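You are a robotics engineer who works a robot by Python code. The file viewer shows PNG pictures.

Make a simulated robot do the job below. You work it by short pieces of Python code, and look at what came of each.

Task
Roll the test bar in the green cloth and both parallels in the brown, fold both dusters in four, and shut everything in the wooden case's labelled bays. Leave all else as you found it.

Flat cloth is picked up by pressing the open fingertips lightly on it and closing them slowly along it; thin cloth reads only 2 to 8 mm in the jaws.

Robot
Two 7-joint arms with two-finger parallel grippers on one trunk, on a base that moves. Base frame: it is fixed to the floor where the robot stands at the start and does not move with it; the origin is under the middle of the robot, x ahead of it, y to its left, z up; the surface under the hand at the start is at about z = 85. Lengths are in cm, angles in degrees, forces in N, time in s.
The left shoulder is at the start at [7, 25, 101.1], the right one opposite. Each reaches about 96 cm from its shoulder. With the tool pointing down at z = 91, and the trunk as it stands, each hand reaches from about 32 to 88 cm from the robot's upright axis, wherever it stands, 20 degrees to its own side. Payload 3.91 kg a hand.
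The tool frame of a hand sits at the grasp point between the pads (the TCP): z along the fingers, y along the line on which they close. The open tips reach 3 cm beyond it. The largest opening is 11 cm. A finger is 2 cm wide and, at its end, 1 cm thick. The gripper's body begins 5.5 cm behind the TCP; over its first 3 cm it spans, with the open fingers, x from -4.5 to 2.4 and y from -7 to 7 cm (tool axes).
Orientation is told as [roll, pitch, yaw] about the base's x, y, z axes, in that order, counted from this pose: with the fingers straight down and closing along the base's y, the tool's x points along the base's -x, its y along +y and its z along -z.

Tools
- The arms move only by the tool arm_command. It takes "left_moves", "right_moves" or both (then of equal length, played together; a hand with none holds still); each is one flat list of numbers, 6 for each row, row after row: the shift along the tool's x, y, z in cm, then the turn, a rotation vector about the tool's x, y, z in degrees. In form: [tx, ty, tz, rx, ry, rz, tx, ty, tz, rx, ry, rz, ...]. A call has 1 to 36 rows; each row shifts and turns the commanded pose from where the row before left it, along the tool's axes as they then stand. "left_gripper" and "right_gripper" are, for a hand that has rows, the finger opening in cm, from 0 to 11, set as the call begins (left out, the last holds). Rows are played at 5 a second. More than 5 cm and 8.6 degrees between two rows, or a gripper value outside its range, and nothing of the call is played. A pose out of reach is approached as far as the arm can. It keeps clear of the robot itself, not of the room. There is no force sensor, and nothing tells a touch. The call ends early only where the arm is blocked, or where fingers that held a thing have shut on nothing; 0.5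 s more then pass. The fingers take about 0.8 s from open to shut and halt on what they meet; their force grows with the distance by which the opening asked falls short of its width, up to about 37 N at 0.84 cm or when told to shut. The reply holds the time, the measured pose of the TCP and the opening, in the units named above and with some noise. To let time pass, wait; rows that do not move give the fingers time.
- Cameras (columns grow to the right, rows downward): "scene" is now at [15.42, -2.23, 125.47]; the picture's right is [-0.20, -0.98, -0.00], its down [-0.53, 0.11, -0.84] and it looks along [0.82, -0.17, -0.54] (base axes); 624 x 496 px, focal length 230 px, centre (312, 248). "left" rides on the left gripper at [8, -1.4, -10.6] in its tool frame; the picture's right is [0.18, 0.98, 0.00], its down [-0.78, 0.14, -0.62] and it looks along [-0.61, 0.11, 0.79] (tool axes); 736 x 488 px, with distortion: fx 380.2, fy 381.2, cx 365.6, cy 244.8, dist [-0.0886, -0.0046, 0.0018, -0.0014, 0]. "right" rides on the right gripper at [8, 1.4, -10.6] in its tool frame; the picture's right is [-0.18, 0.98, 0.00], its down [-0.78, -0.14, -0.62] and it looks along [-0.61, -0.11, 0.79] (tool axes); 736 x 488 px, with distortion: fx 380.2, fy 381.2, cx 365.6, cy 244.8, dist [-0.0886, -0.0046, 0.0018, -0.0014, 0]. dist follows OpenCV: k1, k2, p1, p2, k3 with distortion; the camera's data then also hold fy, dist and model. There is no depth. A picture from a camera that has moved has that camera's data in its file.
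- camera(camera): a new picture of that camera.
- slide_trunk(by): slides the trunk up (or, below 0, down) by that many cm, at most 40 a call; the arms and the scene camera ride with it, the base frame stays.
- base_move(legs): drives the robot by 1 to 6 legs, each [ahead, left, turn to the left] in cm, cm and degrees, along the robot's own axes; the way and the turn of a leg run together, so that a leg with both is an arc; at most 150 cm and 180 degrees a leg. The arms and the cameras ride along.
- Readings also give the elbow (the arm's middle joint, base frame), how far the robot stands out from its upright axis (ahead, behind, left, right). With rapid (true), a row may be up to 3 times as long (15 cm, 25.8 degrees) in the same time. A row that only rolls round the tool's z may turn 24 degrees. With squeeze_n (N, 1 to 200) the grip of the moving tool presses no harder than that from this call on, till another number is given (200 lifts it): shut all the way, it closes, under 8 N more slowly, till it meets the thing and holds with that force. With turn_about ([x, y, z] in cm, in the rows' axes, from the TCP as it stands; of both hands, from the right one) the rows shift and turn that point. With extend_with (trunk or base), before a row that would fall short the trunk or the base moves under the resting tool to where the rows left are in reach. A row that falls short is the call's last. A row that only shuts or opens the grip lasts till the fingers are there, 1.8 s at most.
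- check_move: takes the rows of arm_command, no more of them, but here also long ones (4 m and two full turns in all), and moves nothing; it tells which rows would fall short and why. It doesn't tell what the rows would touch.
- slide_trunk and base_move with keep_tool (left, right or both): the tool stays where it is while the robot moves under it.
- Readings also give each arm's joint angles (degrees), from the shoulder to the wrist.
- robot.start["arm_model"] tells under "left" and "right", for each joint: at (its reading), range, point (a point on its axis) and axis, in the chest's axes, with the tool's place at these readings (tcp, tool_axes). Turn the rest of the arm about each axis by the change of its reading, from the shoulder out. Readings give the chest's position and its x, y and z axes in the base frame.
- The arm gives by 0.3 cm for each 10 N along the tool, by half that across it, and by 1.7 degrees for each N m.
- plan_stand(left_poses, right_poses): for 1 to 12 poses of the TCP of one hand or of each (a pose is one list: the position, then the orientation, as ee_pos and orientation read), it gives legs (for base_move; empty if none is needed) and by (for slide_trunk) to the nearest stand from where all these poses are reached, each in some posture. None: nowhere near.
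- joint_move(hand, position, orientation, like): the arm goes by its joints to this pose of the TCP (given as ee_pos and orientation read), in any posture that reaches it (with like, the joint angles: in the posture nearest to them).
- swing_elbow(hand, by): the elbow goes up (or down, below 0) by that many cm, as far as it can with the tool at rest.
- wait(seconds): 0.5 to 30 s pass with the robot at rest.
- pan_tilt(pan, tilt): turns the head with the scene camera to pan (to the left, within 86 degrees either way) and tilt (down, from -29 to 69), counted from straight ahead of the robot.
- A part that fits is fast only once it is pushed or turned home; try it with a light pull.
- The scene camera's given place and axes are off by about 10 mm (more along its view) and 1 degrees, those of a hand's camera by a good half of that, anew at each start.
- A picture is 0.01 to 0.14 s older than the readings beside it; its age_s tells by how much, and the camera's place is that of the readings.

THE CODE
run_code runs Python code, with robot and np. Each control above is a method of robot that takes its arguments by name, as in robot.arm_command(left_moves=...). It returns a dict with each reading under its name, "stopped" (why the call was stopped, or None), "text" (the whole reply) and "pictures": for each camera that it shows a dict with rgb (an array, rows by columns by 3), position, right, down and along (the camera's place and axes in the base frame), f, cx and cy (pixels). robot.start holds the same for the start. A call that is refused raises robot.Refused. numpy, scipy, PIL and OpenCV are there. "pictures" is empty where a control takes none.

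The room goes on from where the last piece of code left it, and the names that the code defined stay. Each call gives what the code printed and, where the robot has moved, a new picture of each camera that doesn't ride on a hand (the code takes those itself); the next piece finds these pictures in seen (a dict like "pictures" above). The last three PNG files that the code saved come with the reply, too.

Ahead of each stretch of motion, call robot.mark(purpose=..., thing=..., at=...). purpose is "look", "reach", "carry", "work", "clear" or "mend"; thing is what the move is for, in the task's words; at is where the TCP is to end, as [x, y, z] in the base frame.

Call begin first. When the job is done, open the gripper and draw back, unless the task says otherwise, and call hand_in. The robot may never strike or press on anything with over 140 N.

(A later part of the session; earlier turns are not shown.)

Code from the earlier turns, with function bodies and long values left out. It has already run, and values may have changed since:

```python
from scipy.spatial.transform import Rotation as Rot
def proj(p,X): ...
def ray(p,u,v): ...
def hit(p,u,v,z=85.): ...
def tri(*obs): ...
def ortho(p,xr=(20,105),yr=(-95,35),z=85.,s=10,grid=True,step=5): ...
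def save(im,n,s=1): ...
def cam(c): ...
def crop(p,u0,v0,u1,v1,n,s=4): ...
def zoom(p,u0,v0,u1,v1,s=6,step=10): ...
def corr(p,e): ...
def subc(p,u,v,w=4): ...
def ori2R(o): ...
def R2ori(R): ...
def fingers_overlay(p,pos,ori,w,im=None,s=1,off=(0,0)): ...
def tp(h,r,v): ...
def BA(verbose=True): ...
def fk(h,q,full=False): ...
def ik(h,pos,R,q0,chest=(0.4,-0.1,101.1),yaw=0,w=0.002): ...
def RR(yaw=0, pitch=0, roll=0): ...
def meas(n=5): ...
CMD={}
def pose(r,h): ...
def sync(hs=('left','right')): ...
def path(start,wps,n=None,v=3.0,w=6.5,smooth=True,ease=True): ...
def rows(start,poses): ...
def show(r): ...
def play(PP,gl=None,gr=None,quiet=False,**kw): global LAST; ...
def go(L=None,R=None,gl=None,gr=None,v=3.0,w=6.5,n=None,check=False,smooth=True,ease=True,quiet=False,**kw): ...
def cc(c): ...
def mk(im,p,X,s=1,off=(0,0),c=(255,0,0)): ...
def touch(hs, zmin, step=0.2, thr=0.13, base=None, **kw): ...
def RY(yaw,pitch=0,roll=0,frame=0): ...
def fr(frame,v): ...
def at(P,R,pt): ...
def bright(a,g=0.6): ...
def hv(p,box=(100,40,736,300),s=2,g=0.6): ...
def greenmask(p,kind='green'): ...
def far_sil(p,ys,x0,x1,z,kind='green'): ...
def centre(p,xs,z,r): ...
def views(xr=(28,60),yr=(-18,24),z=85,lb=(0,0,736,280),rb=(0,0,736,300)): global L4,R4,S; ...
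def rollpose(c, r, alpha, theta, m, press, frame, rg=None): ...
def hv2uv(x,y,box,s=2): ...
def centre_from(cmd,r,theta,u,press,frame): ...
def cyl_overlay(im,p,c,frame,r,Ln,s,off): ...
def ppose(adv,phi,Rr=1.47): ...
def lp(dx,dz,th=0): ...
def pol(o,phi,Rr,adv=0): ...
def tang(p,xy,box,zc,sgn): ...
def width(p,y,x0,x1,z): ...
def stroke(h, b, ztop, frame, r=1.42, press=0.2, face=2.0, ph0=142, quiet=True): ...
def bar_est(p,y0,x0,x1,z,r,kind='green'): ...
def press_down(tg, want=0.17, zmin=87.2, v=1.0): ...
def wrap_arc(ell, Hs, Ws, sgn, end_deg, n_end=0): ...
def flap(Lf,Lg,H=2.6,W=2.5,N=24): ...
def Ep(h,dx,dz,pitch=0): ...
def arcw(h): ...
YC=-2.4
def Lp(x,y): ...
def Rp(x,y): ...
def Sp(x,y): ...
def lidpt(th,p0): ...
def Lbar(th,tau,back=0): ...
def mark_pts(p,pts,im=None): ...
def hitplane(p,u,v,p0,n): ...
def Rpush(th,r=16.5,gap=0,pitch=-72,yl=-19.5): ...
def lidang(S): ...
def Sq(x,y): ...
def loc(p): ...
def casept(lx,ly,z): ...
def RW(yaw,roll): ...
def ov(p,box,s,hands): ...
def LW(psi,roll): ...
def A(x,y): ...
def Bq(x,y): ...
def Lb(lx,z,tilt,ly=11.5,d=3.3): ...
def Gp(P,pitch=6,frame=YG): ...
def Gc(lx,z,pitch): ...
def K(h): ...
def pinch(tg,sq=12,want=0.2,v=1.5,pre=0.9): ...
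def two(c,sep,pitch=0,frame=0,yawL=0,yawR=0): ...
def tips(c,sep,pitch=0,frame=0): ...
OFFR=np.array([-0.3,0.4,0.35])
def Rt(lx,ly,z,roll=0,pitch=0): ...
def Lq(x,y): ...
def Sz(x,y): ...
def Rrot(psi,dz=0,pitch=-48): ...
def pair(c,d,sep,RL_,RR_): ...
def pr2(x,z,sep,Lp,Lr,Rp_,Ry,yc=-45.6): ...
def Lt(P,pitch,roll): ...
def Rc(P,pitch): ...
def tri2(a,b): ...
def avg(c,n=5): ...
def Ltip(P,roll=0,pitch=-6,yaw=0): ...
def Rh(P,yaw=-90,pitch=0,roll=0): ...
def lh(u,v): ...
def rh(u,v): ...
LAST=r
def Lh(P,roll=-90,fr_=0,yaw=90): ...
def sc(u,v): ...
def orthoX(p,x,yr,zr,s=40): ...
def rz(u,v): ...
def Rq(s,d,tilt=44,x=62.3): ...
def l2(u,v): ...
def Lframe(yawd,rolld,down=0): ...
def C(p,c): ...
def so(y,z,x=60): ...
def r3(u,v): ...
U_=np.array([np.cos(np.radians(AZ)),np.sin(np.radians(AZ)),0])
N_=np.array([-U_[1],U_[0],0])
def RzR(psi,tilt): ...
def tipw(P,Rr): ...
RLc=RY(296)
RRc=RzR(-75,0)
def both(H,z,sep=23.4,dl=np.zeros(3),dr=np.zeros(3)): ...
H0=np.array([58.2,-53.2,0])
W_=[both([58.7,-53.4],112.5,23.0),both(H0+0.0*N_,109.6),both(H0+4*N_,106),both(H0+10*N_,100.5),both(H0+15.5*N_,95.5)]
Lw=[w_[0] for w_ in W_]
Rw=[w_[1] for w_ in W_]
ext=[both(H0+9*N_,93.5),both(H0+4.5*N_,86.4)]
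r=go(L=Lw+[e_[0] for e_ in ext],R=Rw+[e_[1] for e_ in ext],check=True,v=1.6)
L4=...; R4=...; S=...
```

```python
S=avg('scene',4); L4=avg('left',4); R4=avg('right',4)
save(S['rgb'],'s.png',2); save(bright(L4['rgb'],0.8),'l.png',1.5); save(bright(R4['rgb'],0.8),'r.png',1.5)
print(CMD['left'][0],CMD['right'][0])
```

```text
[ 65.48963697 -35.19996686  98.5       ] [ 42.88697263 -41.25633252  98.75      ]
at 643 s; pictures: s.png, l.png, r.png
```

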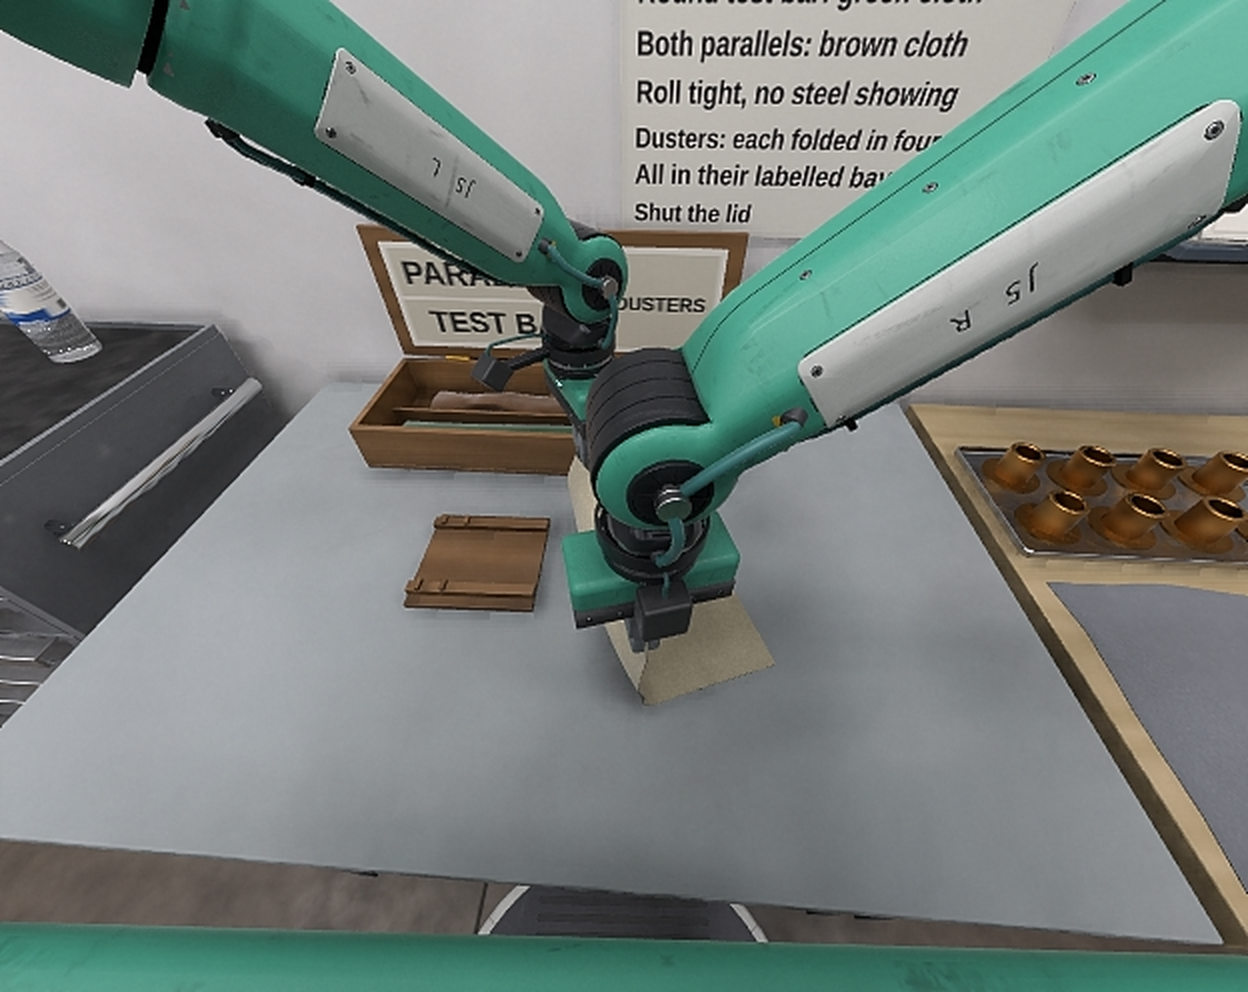

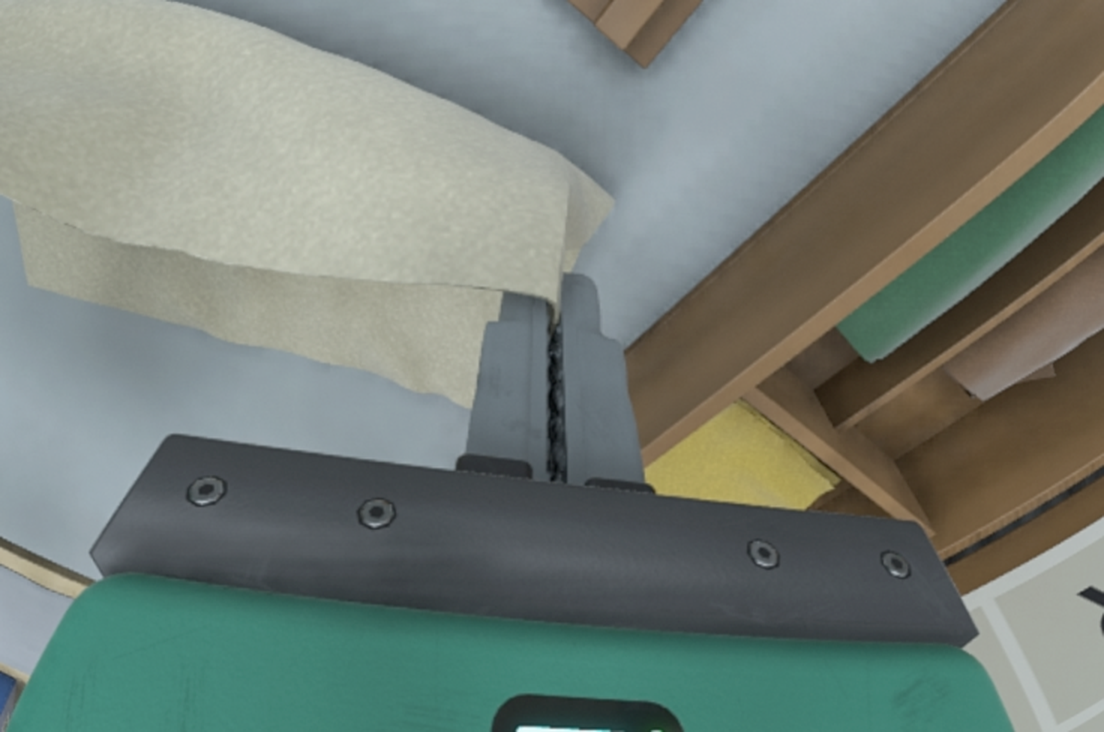

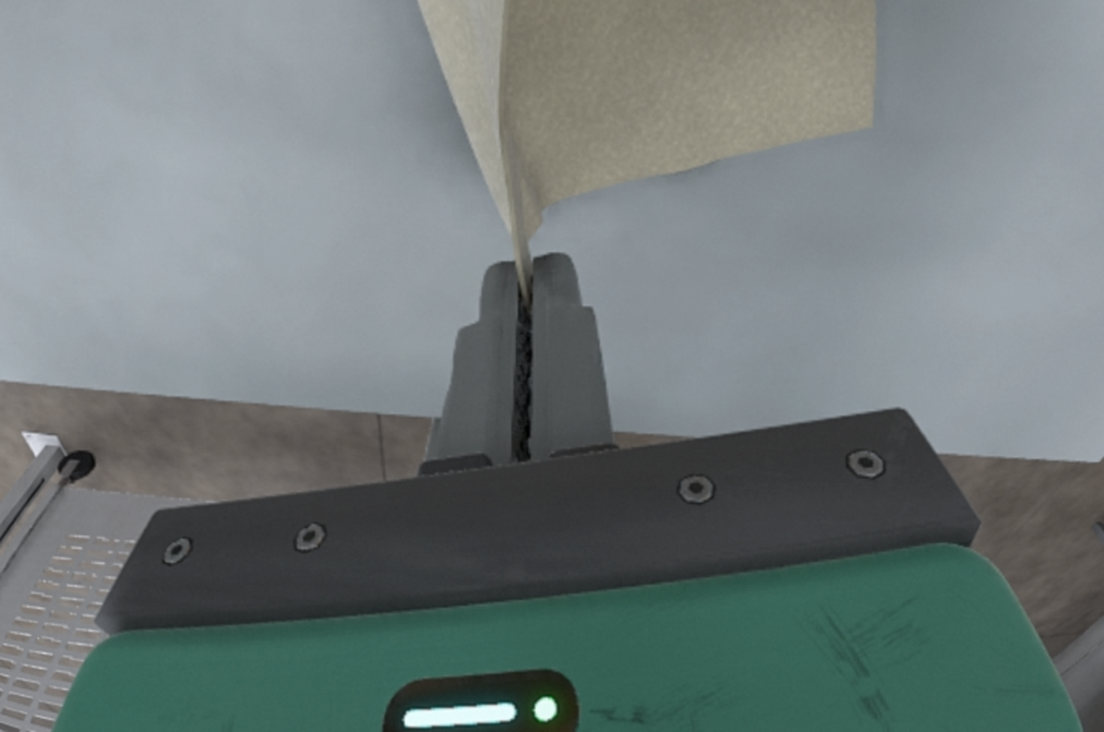

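```python
def un(p): 
    d=np.array(p[:2])-H0[:2]; return np.round([d@U_[:2],d@N_[:2]],2)
print(H0,U_,N_)
for nm,(u,v) in dict(corner=(873,127),edge=(877,2),td=(543,207),mid=(710,160)).items():
    P=hit(R4,u/1.5,v/1.5,85.3); print('R',nm,P.round(2),un(P))
for nm,(u,v) in dict(corner=(28,286),ne=(14,203),a=(120,308),b=(200,329),c=(300,355),d=(400,383),e=(470,408),td=(612,203),fe=(575,262)).items():
    P=hit(L4,u/1.5,v/1.5,85.0); print('L',nm,P.round(2),un(P))
for nm,(u,v) in dict(corner=(774,663),edge=(738,598),td=(648,704)).items():
    P=hit(S,u/2,v/2,85.0); print('S',nm,P.round(2),un(P))
print(un(CMD['left'][0]),un(CMD['right'][0]))
save(ortho(L4,(35,80),(-65,-25),85.0,18),'l.png'); save(ortho(R4,(35,80),(-65,-25),85.3,18),'r.png')
```

```text
[ 58.2 -53.2   0. ] [0.96592583 0.25881905 0.        ] [-0.25881905  0.96592583  0.        ]
R corner [ 45.92 -55.54  85.3 ] [-12.46   0.92]
R edge [ 50.61 -54.    85.3 ] [-7.54  1.19]
R td [ 41.12 -41.88  85.3 ] [-13.57  15.36]
R mid [ 43.79 -48.83  85.3 ] [-12.79   7.95]
L corner [ 46.59 -55.84  85.  ] [-11.89   0.46]
L ne [ 45.18 -51.13  85.  ] [-12.04   5.37]
L a [ 51.51 -54.08  85.  ] [-6.69  0.88]
L b [ 55.61 -52.78  85.  ] [-2.4   1.08]
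L c [ 60.7  -51.17  85.  ] [2.94 1.32]
L d [ 66.   -49.66  85.  ] [8.45 1.4 ]
L e [ 70.11 -48.92  85.  ] [12.61  1.06]
L td [ 68.7  -34.78  85.  ] [14.91 15.07]
L fe [ 69.19 -38.07  85.  ] [14.53 11.77]
S corner [ 46.3  -55.99  85.  ] [-12.22   0.38]
S edge [ 54.14 -53.39  85.  ] [-3.97  0.87]
S td [ 41.83 -42.57  85.  ] [-13.06  14.51]
[11.7 15.5] [-11.7  15.5]
at 643 s; pictures: l.png, r.png
```

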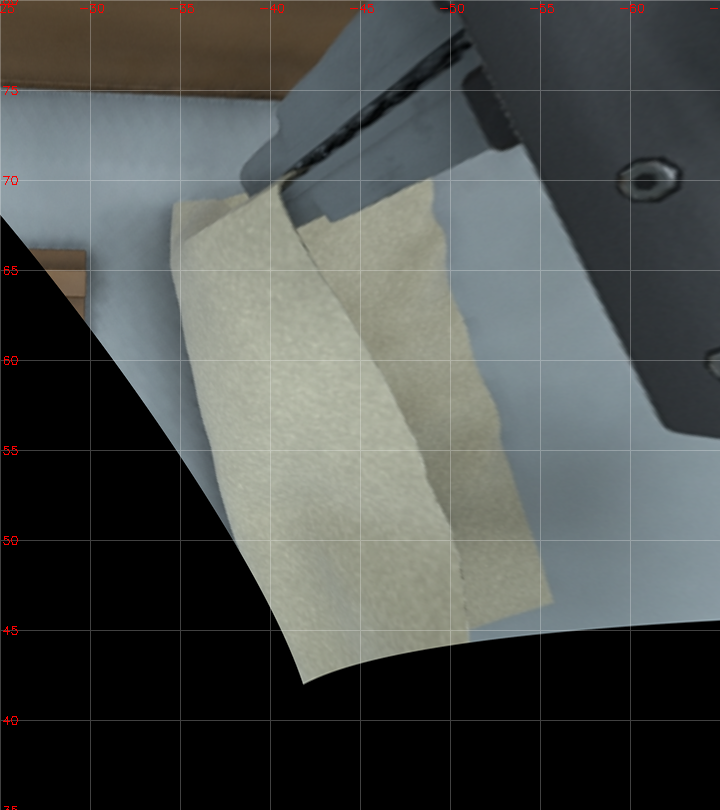

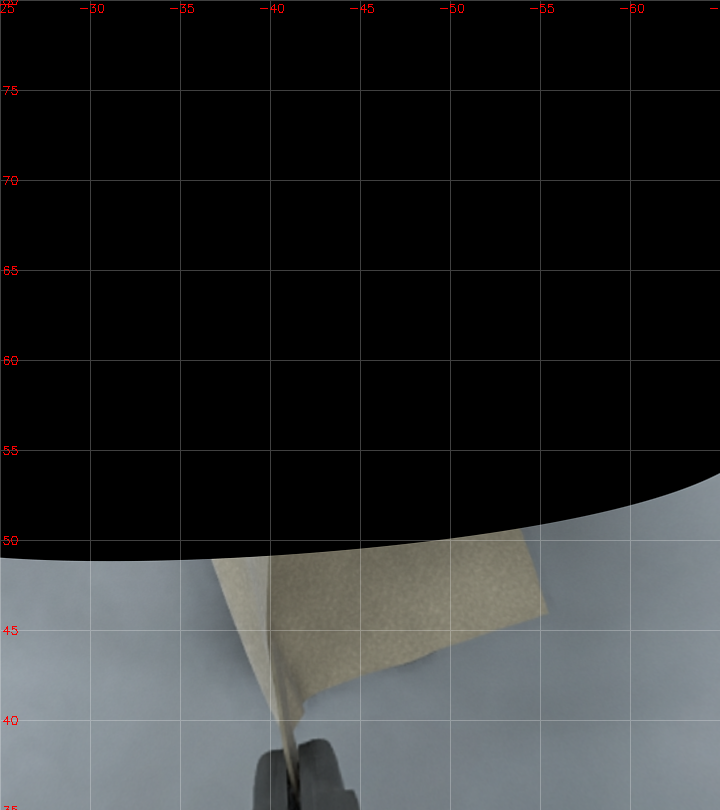

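```python
def rot(ax,deg): return Rot.from_rotvec(np.array(ax,float)*np.radians(deg)).as_matrix()
def lay(n,z,aL,bL,aR,du=0.5,sep=23.6):
    Pl=H0+(du+sep/2)*U_+n*N_+[0,0,z]; Pr=H0+(du-sep/2)*U_+(n+0.3)*N_+[0,0,z+0.3]
    return tipw(Pl,rot(U_,aL)@rot(-N_,bL)@RLc),tipw(Pr,rot(U_,aR)@RRc)
for aL,bL,aR in [(20,12,25),(10,12,25),(20,0,25),(0,12,25),(0,0,25)]:
    W=[lay(9.2,93.9,aL*.4,bL*.4,aR*.4,0.25,23.5),lay(5.3,90,aL*.8,bL*.8,aR*.8),lay(3.4,86.5,aL,bL,aR)]
    print(aL,bL,aR); r=go(L=[w[0] for w in W],R=[w[1] for w in W],v=2,check=True)
print(LAST['left_joints'] if 'left_joints' in LAST else [k for k in LAST])
```

```text
20 12 25
11 rows; left hand would fall short: row 8, 9, 10, 11 (row 8: the arm would meet the robot's body; short by 1.6 cm and 3.0 degrees; another posture of the arm reaches the last pose; with extend_with the robot looks for a place from which the rows are in reach)
10 12 25
11 rows; left hand would fall short: row 9, 10, 11 (row 9: joint 3, 7 at its end (1 is at the shoulder); short by 1.7 cm and 2.0 degrees; another posture of the arm reaches the last pose; with extend_with the robot looks for a place from which the rows are in reach)
20 0 25
11 rows; every row is in reach
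0 12 25
11 rows; left hand would fall short: row 9, 10 (row 9: joint 3, 7 at its end (1 is at the shoulder); short by 1.7 cm and 2.0 degrees; another posture of the arm reaches the last pose; with extend_with the robot looks for a place from which the rows are in reach)
0 0 25
11 rows; every row is in reach
['stopped', 'text', 'time', 'left_ee_pos', 'left_orientation', 'left_width', 'left_joint angles', 'left_elbow', 'right_ee_pos', 'right_orientation', 'right_width', 'right_joint angles', 'right_elbow', "left joints allow a turn about the tool's z of", "right joints allow a turn about the tool's z of", 'trunk travel left (down, up)', 'robot x, y, heading', 'stands out', 'chest position', 'chest axes', 'head pan, tilt', 'pictures']
at 643 s; pictures: scene
```

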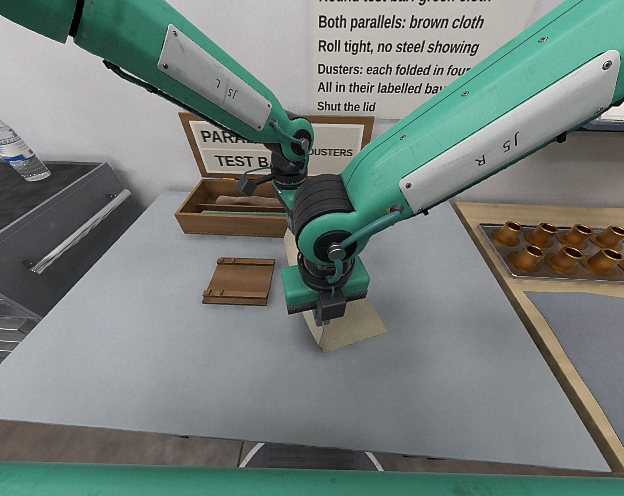

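```python
aL,bL,aR=20,0,25
W=[lay(9.2,93.9,aL*.4,bL*.4,aR*.4,0.25,23.5),lay(5.3,90,aL*.8,bL*.8,aR*.8),lay(3.5,86.6,aL,bL,aR)]
robot.mark(purpose='mend',thing='cream duster (first fold, laid anew)',at=W[-1][1][0].round(1).tolist())
r=go(L=[w[0] for w in W],R=[w[1] for w in W],v=1.7)
S=avg('scene',3); L4=avg('left',3); R4=avg('right',3)
save(S['rgb'][200:420,220:480],'s.png',4); save(bright(L4['rgb'],0.8),'l.png',1.5); save(bright(R4['rgb'],0.8),'r.png',1.5)
```

```text
t=646.5 stopped=None
 L [69.49, -47.74, 89.46] [4.2, 19.6, -63.1] w=0.2 dev=[ 0.05 -0.11  0.04] [ 0.1 -0.2  0.1] q=[117, -19, -142, 67, -39, 74, 173] el=[51, -29, 127]
 R [46.76, -53.82, 89.61] [-25.0, 0.1, -164.8] w=0.2 dev=[ 0.13 -0.14 -0.01] [ 0.  -0.1  0.2] q=[113, 51, -125, 137, -79, 46, 60] el=[42, -95, 121] chest [10.36, -40.41, 111.18] ["left joints allow a turn about the tool's z of: [350.0, 0.0]", "right joints allow a turn about the tool's z of: [120.0, -230.0]"]
at 646 s; pictures: scene, s.png, l.png, r.png
```

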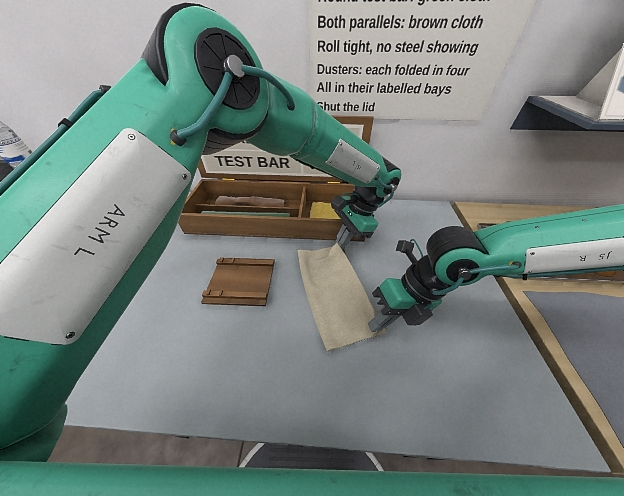

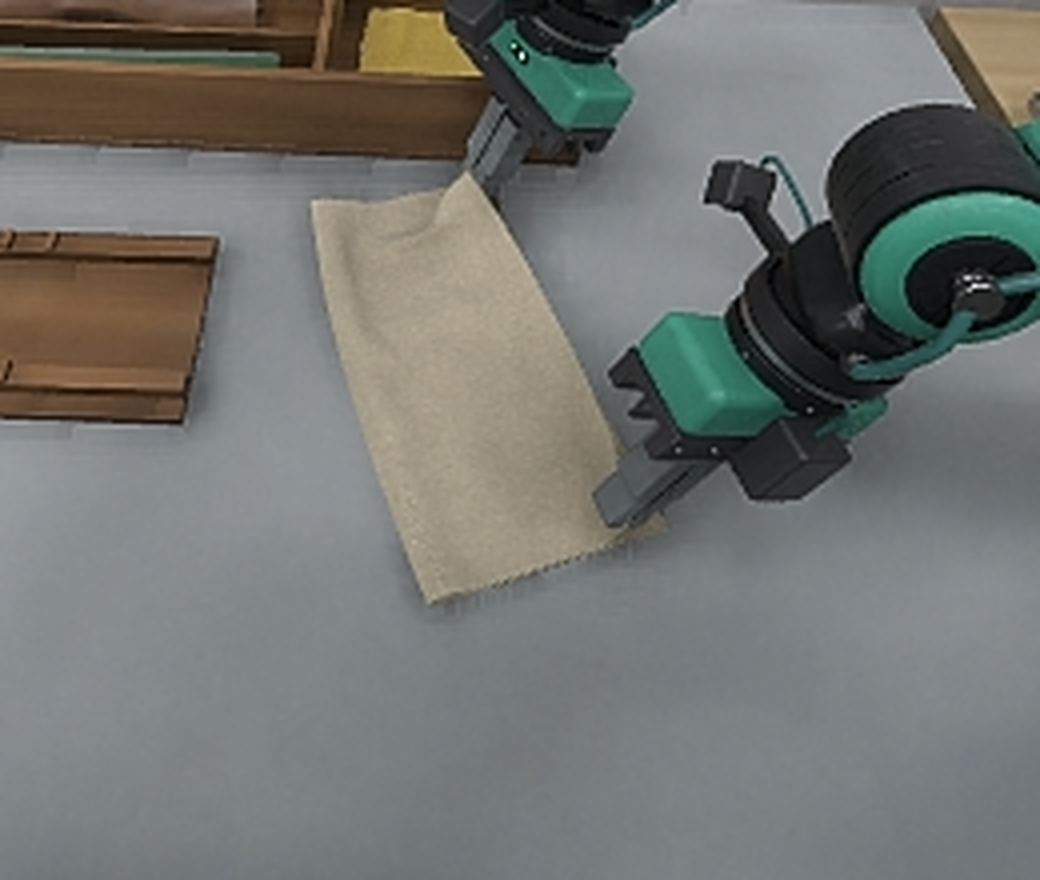

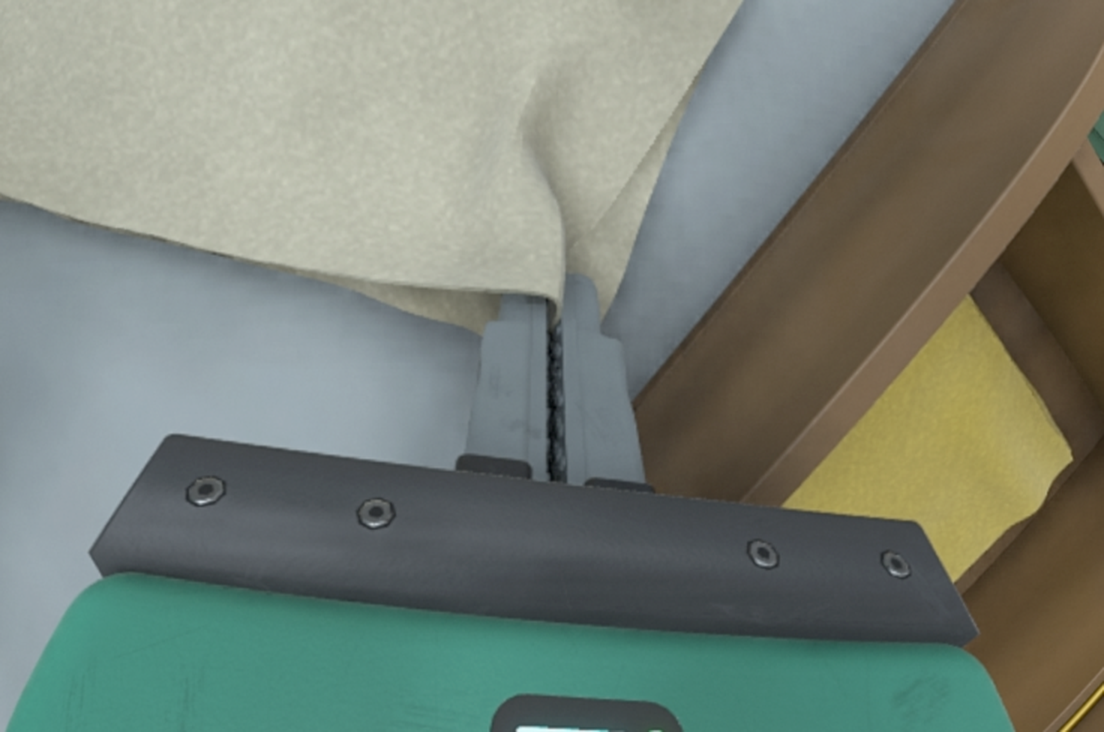

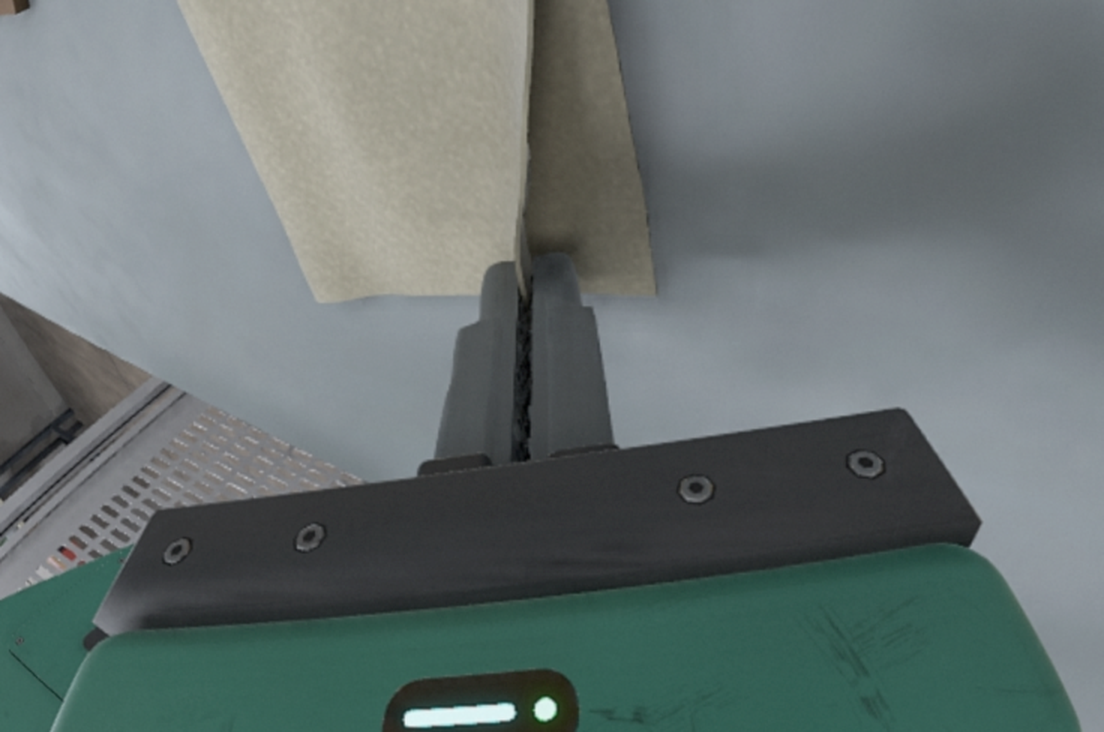

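```python
for nm,(u,v) in dict(foldnear=(428,603),foldfar=(312,200),foldmid=(355,385),corner=(667,527)).items():
    P=hit(S,u/4+220,v/4+200,85.2); print('S',nm,P.round(2),un(P))
for nm,(u,v) in dict(foldnear=(317,302),fold=(180,2),corner=(655,293),edge=(608,2)).items():
    P=hit(R4,u/1.5,v/1.5,85.5); print('R',nm,P.round(2),un(P))
for nm,(u,v) in dict(far1=(742,2),far2=(660,170),far3=(607,315),free=(480,335),free2=(350,290),top=(2,195),top2=(250,262)).items():
    P=hit(L4,u/1.5,v/1.5,85.1); print('L',nm,P.round(2),un(P))
```

```text
S foldnear [ 42.05 -43.3   85.2 ] [-13.04  13.74]
S foldfar [ 69.63 -35.82  85.2 ] [15.54 13.83]
S foldmid [ 54.54 -39.3   85.2 ] [ 0.06 14.37]
S corner [ 46.19 -56.01  85.2 ] [-12.33   0.4 ]
R foldnear [ 41.42 -42.56  85.5 ] [-13.45  14.62]
R fold [ 52.19 -39.79  85.5 ] [-2.34 14.51]
R corner [ 46.47 -55.74  85.5 ] [-11.98   0.58]
R edge [ 53.37 -53.48  85.5 ] [-4.74  0.98]
L far1 [ 69.26 -36.71  85.1 ] [14.95 13.07]
L far2 [ 70.16 -41.85  85.1 ] [14.49  7.86]
L far3 [ 71.48 -46.27  85.1 ] [14.62  3.26]
L free [ 68.52 -48.96  85.1 ] [11.07  1.42]
L free2 [ 64.59 -49.88  85.1 ] [7.03 1.55]
L top [ 54.74 -52.86  85.1 ] [-3.25  1.23]
L top2 [ 61.81 -50.72  85.1 ] [4.13 1.46]
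at 646 s; pictures: none, as the robot has not moved
```

```python
Pl=CMD['left'][0].copy(); Pr=CMD['right'][0].copy(); Rl=CMD['left'][1].copy(); Rr=CMD['right'][1].copy()
Z=np.array([0,0,1.])
WL=[(Pl-1.2*N_+0.6*U_+0.3*Z,rot(Z,-4)@Rl),(Pl-3.0*N_+0.9*U_+1.6*Z,rot(Z,-10)@Rl),(Pl-3.8*N_+0.5*U_+6*Z,rot(Z,-20)@rot(U_,-6)@Rl)]
WR=[(Pr-1.0*N_+0.5*Z,Rr),(Pr-2.8*N_+1.9*Z,Rr),(Pr-4.5*N_+6*Z,rot(U_,-5)@Rr)]
r=go(L=WL,R=WR,v=1.2,check=True)
if 'every row' in r['text']:
    robot.mark(purpose='clear',thing='cream duster',at=WR[-1][0].round(1).tolist())
    r=go(L=[],R=[],n=1,gl=1.6,gr=1.6,quiet=True)
    r=go(L=WL,R=WR,v=1.2)
    S=avg('scene',3); L4=avg('left',3); R4=avg('right',3)
    save(S['rgb'][200:420,220:480],'s.png',4); save(bright(L4['rgb'],0.8),'l.png',1.5); save(bright(R4['rgb'],0.8),'r.png',1.5)
```

```text
9 rows; every row is in reach
t=649.7 stopped=None
 L [70.95, -51.34, 95.52] [2.7, 13.8, -83.5] w=1.6 dev=[ 0.04 -0.17  0.1 ] [0.1 0.  0.2] q=[114, -12, -124, 65, -57, 81, 161] el=[53, -25, 126]
 R [47.89, -58.18, 95.57] [-20.1, 0.3, -165.0] w=1.6 dev=[ 0.1  -0.15 -0.05] [ 0.2 -0.3  0. ] q=[122, 58, -122, 137, -69, 59, 53] el=[37, -98, 122] chest [10.32, -40.43, 111.13] ["left joints allow a turn about the tool's z of: [330.0, -10.0]", "right joints allow a turn about the tool's z of: [130.0, -230.0]"]
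at 650 s; pictures: scene, s.png, l.png, r.png
```

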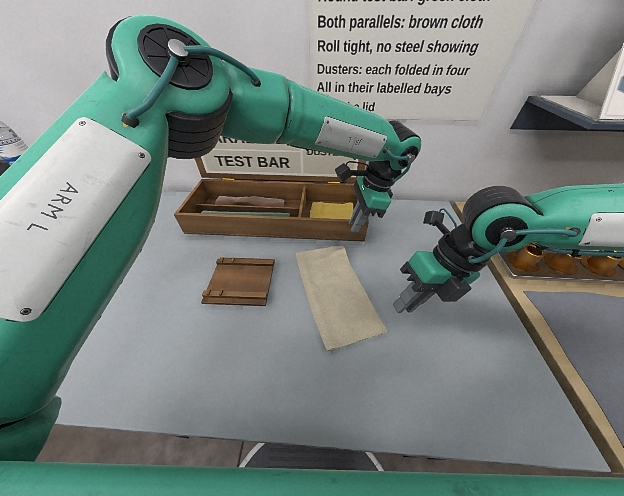

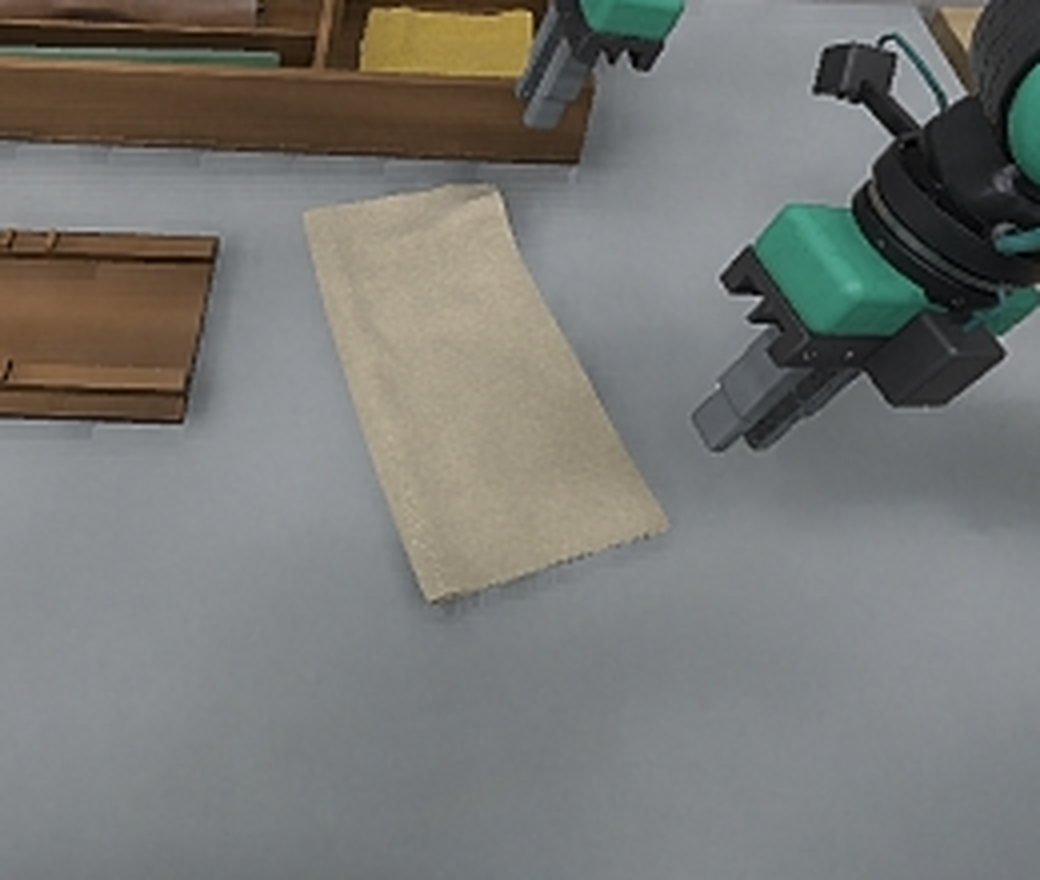

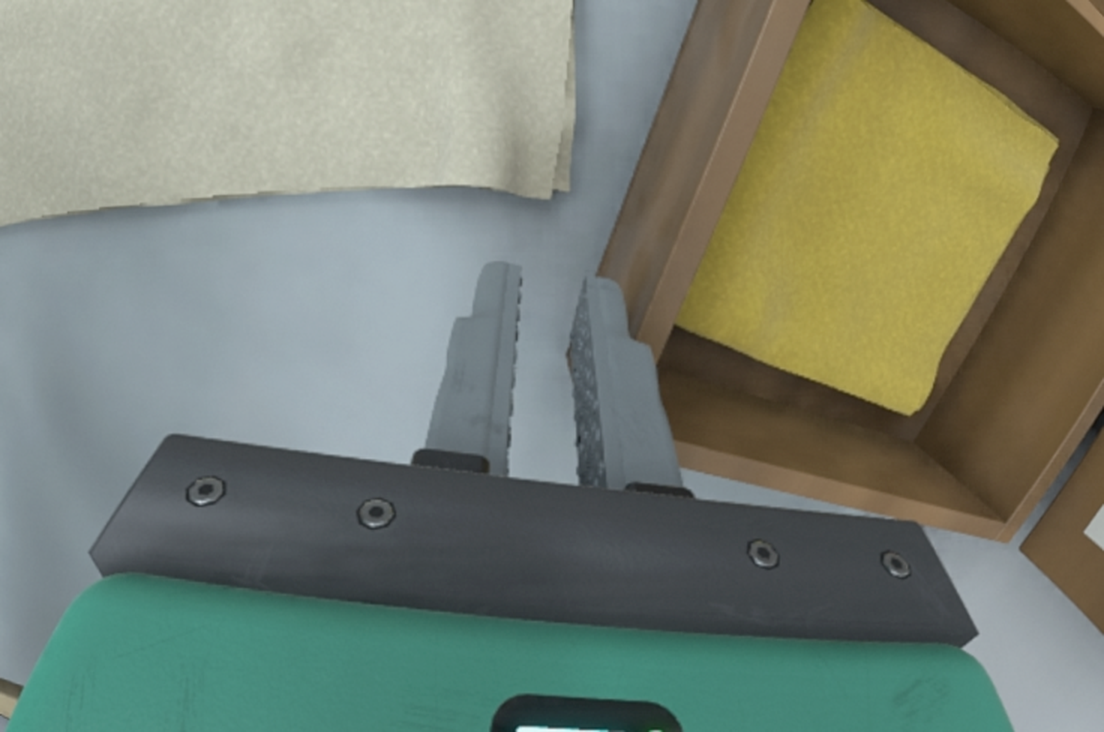

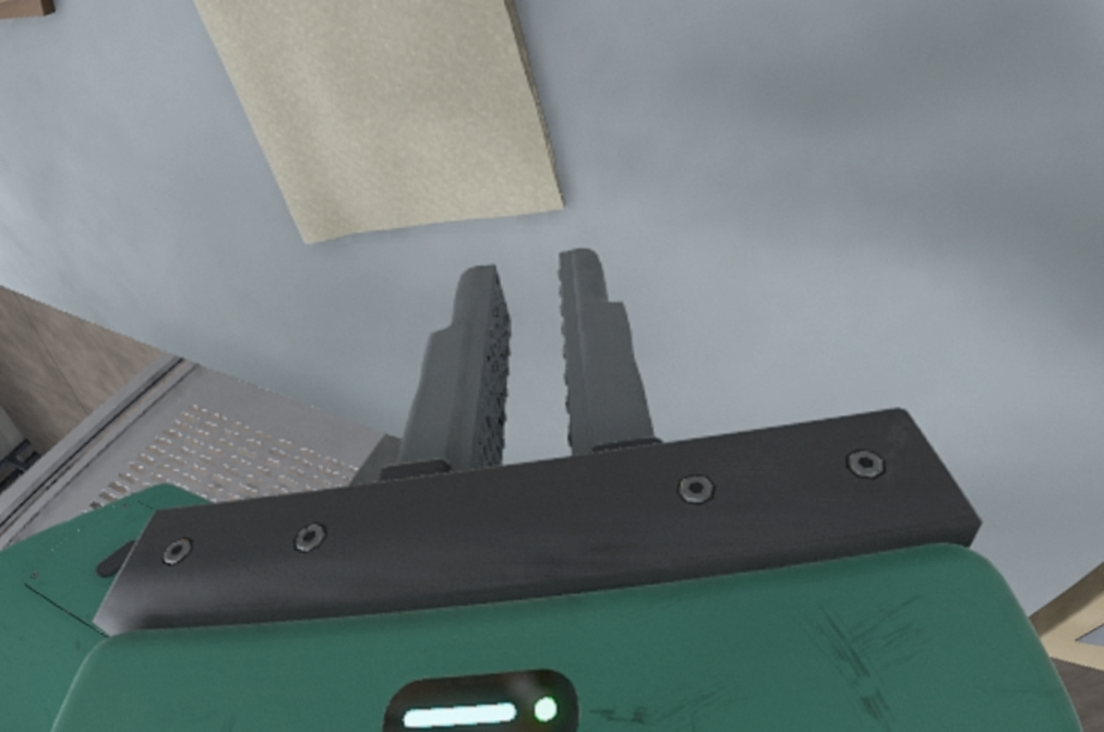

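```python
cs=dict(foldnear=(428,603),foldfar=(303,213),freefar=(497,187),freenear=(670,527))
PS={k:hit(S,u/4+220,v/4+200,85.15) for k,(u,v) in cs.items()}
for k,P in PS.items(): print('S',k,P.round(2),un(P))
print('centre',np.mean(list(PS.values()),0).round(2))
for nm,(u,v) in dict(foldnear=(306,244),freenear=(564,208)).items():
    P=hit(R4,u/1.5,v/1.5,85.5); print('R',nm,P.round(2),un(P))
for nm,(u,v) in dict(freefar=(569,191),freefartop=(551,199)).items():
    P=hit(L4,u/1.5,v/1.5,85.1); print('L',nm,P.round(2),un(P))
for th,ta in [(71,30),(64,35),(0,35)]:
    p,Rm=Lbar(th,ta); print(th,p.round(1),Rm.round(2).tolist())
print(RY(90,-18,0,YC).round(2), OFFR)
```

```text
S foldnear [ 42.02 -43.32  85.15] [-13.07  13.73]
S foldfar [ 68.34 -35.29  85.15] [14.43 14.68]
S freefar [ 71.14 -49.03  85.15] [13.57  0.68]
S freenear [ 46.16 -56.18  85.15] [-12.4    0.24]
centre [ 56.91 -45.95  85.15]
R foldnear [ 41.61 -42.76  85.5 ] [-13.32  14.38]
R freenear [ 46.4  -55.88  85.5 ] [-12.09   0.47]
L freefar [ 71.97 -48.35  85.1 ] [14.55  1.12]
L freefartop [ 71.37 -48.83  85.1 ] [13.86  0.82]
71 [ 92.1 -28.6 111.1] [[-0.04, -0.87, 0.5], [-1.0, 0.04, -0.02], [-0.0, -0.5, -0.87]]
64 [ 89.8 -28.5 110.7] [[-0.04, -0.82, 0.57], [-1.0, 0.03, -0.02], [-0.0, -0.57, -0.82]]
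0 [ 76.6 -28.   97.3] [[-0.04, -0.82, 0.57], [-1.0, 0.03, -0.02], [-0.0, -0.57, -0.82]]
[[-0.04 -0.95  0.31]
 [-1.    0.04 -0.01]
 [-0.   -0.31 -0.95]] [-0.3   0.4   0.35]
at 650 s; pictures: none, as the robot has not moved
```

```python
WL=[(np.array([70.5,-47,104]),RY(255,0,0)),(np.array([69,-35,108]),RY(200,0,0)),(np.array([69,-22,110]),RY(145,-6,0)),(np.array([70,-10,110]),RY(90,-18,0,YC))]
RP=RY(-74.5)
WR=[(np.array([49,-58,97.5]),RY(-150,0,0)),(np.array([53,-53,97]),RY(-112,0,0)),(np.array([57.15,-45.6,92.5]),RP)]
r=go(L=WL,R=WR,v=3,w=7,check=True)
```

```text
34 rows; every row is in reach
at 650 s; pictures: scene
```

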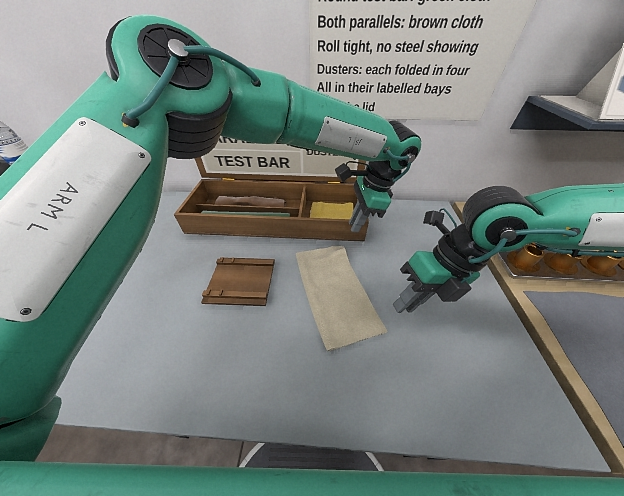

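```python
robot.mark(purpose='reach',thing='cream duster (middle, for the second fold)',at=[57.15,-45.6,92.5])
r=go(L=WL,R=WR,v=3,w=7,gl=2.4,gr=7.0)
S=avg('scene',3); R4=avg('right',3); L4=avg('left',2)
save(S['rgb'][200:420,220:480],'s.png',4); save(bright(R4['rgb'],0.8),'r.png',1.5); save(ortho(R4,(38,76),(-62,-30),85.5,22),'o.png')
```

```text
t=657.7 stopped=None
 L [69.95, -10.11, 109.97] [-18.2, 0.1, 88.0] w=2.41 dev=[-0.05 -0.11 -0.03] [-0.1 -0.2  0.4] q=[119, 55, -101, 105, -85, 86, -43] el=[38, 17, 122]
 R [57.23, -45.75, 92.5] [-0.2, 0.0, -74.7] w=7.03 dev=[ 0.08 -0.15  0.  ] [-0.1  0.2 -0.2] q=[111, 25, -112, 116, -78, 70, -20] el=[52, -81, 124] chest [10.34, -40.14, 111.13] ["left joints allow a turn about the tool's z of: [120.0, -210.0]", "right joints allow a turn about the tool's z of: [220.0, -150.0]"]
at 658 s; pictures: scene, s.png, r.png, o.png
```

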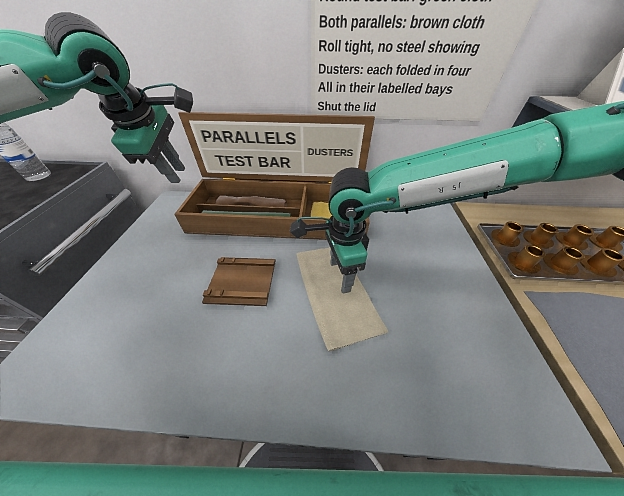

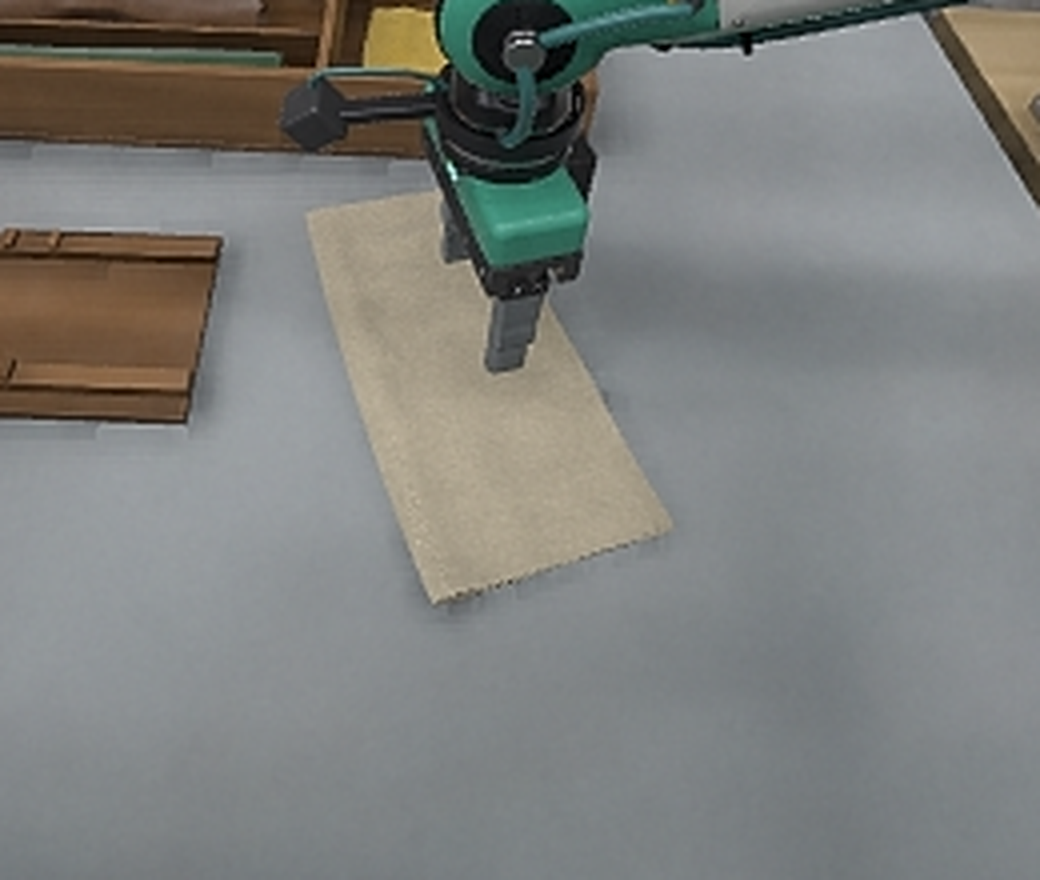

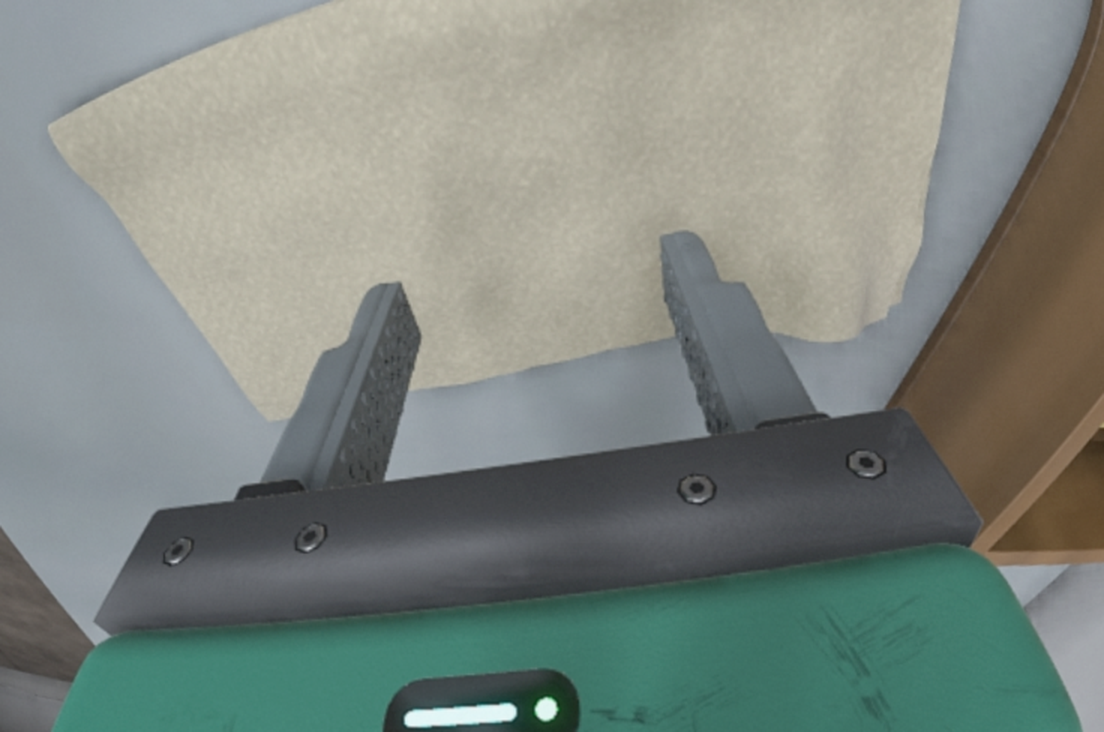

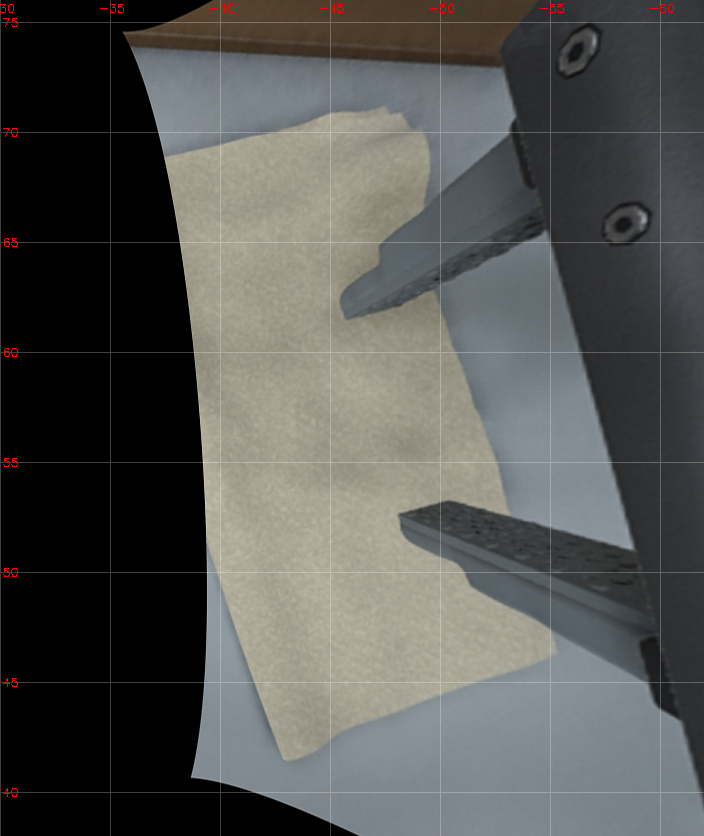

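```python
S_before=S; R_before=R4
RP=RY(-73.5); PT=np.array([56.85,-45.2,88.25])
robot.mark(purpose='reach',thing='cream duster (pinch across its middle)',at=PT.tolist())
pinch({'right':(PT,RP)},sq=0,want=0.25,pre=0)
S=avg('scene',3); R4=avg('right',3)
save(S['rgb'][200:420,220:480],'s.png',4); save(bright(R4['rgb'],0.8),'r.png',1.5); save(ortho(R4,(38,76),(-62,-30),85.5,22),'o.png')
```

```text
{'right': (np.float64(0.11), 88.36)}
{'right': (1.23, [56.93, -45.34, 88.36])}
at 664 s; pictures: scene, s.png, r.png, o.png
```

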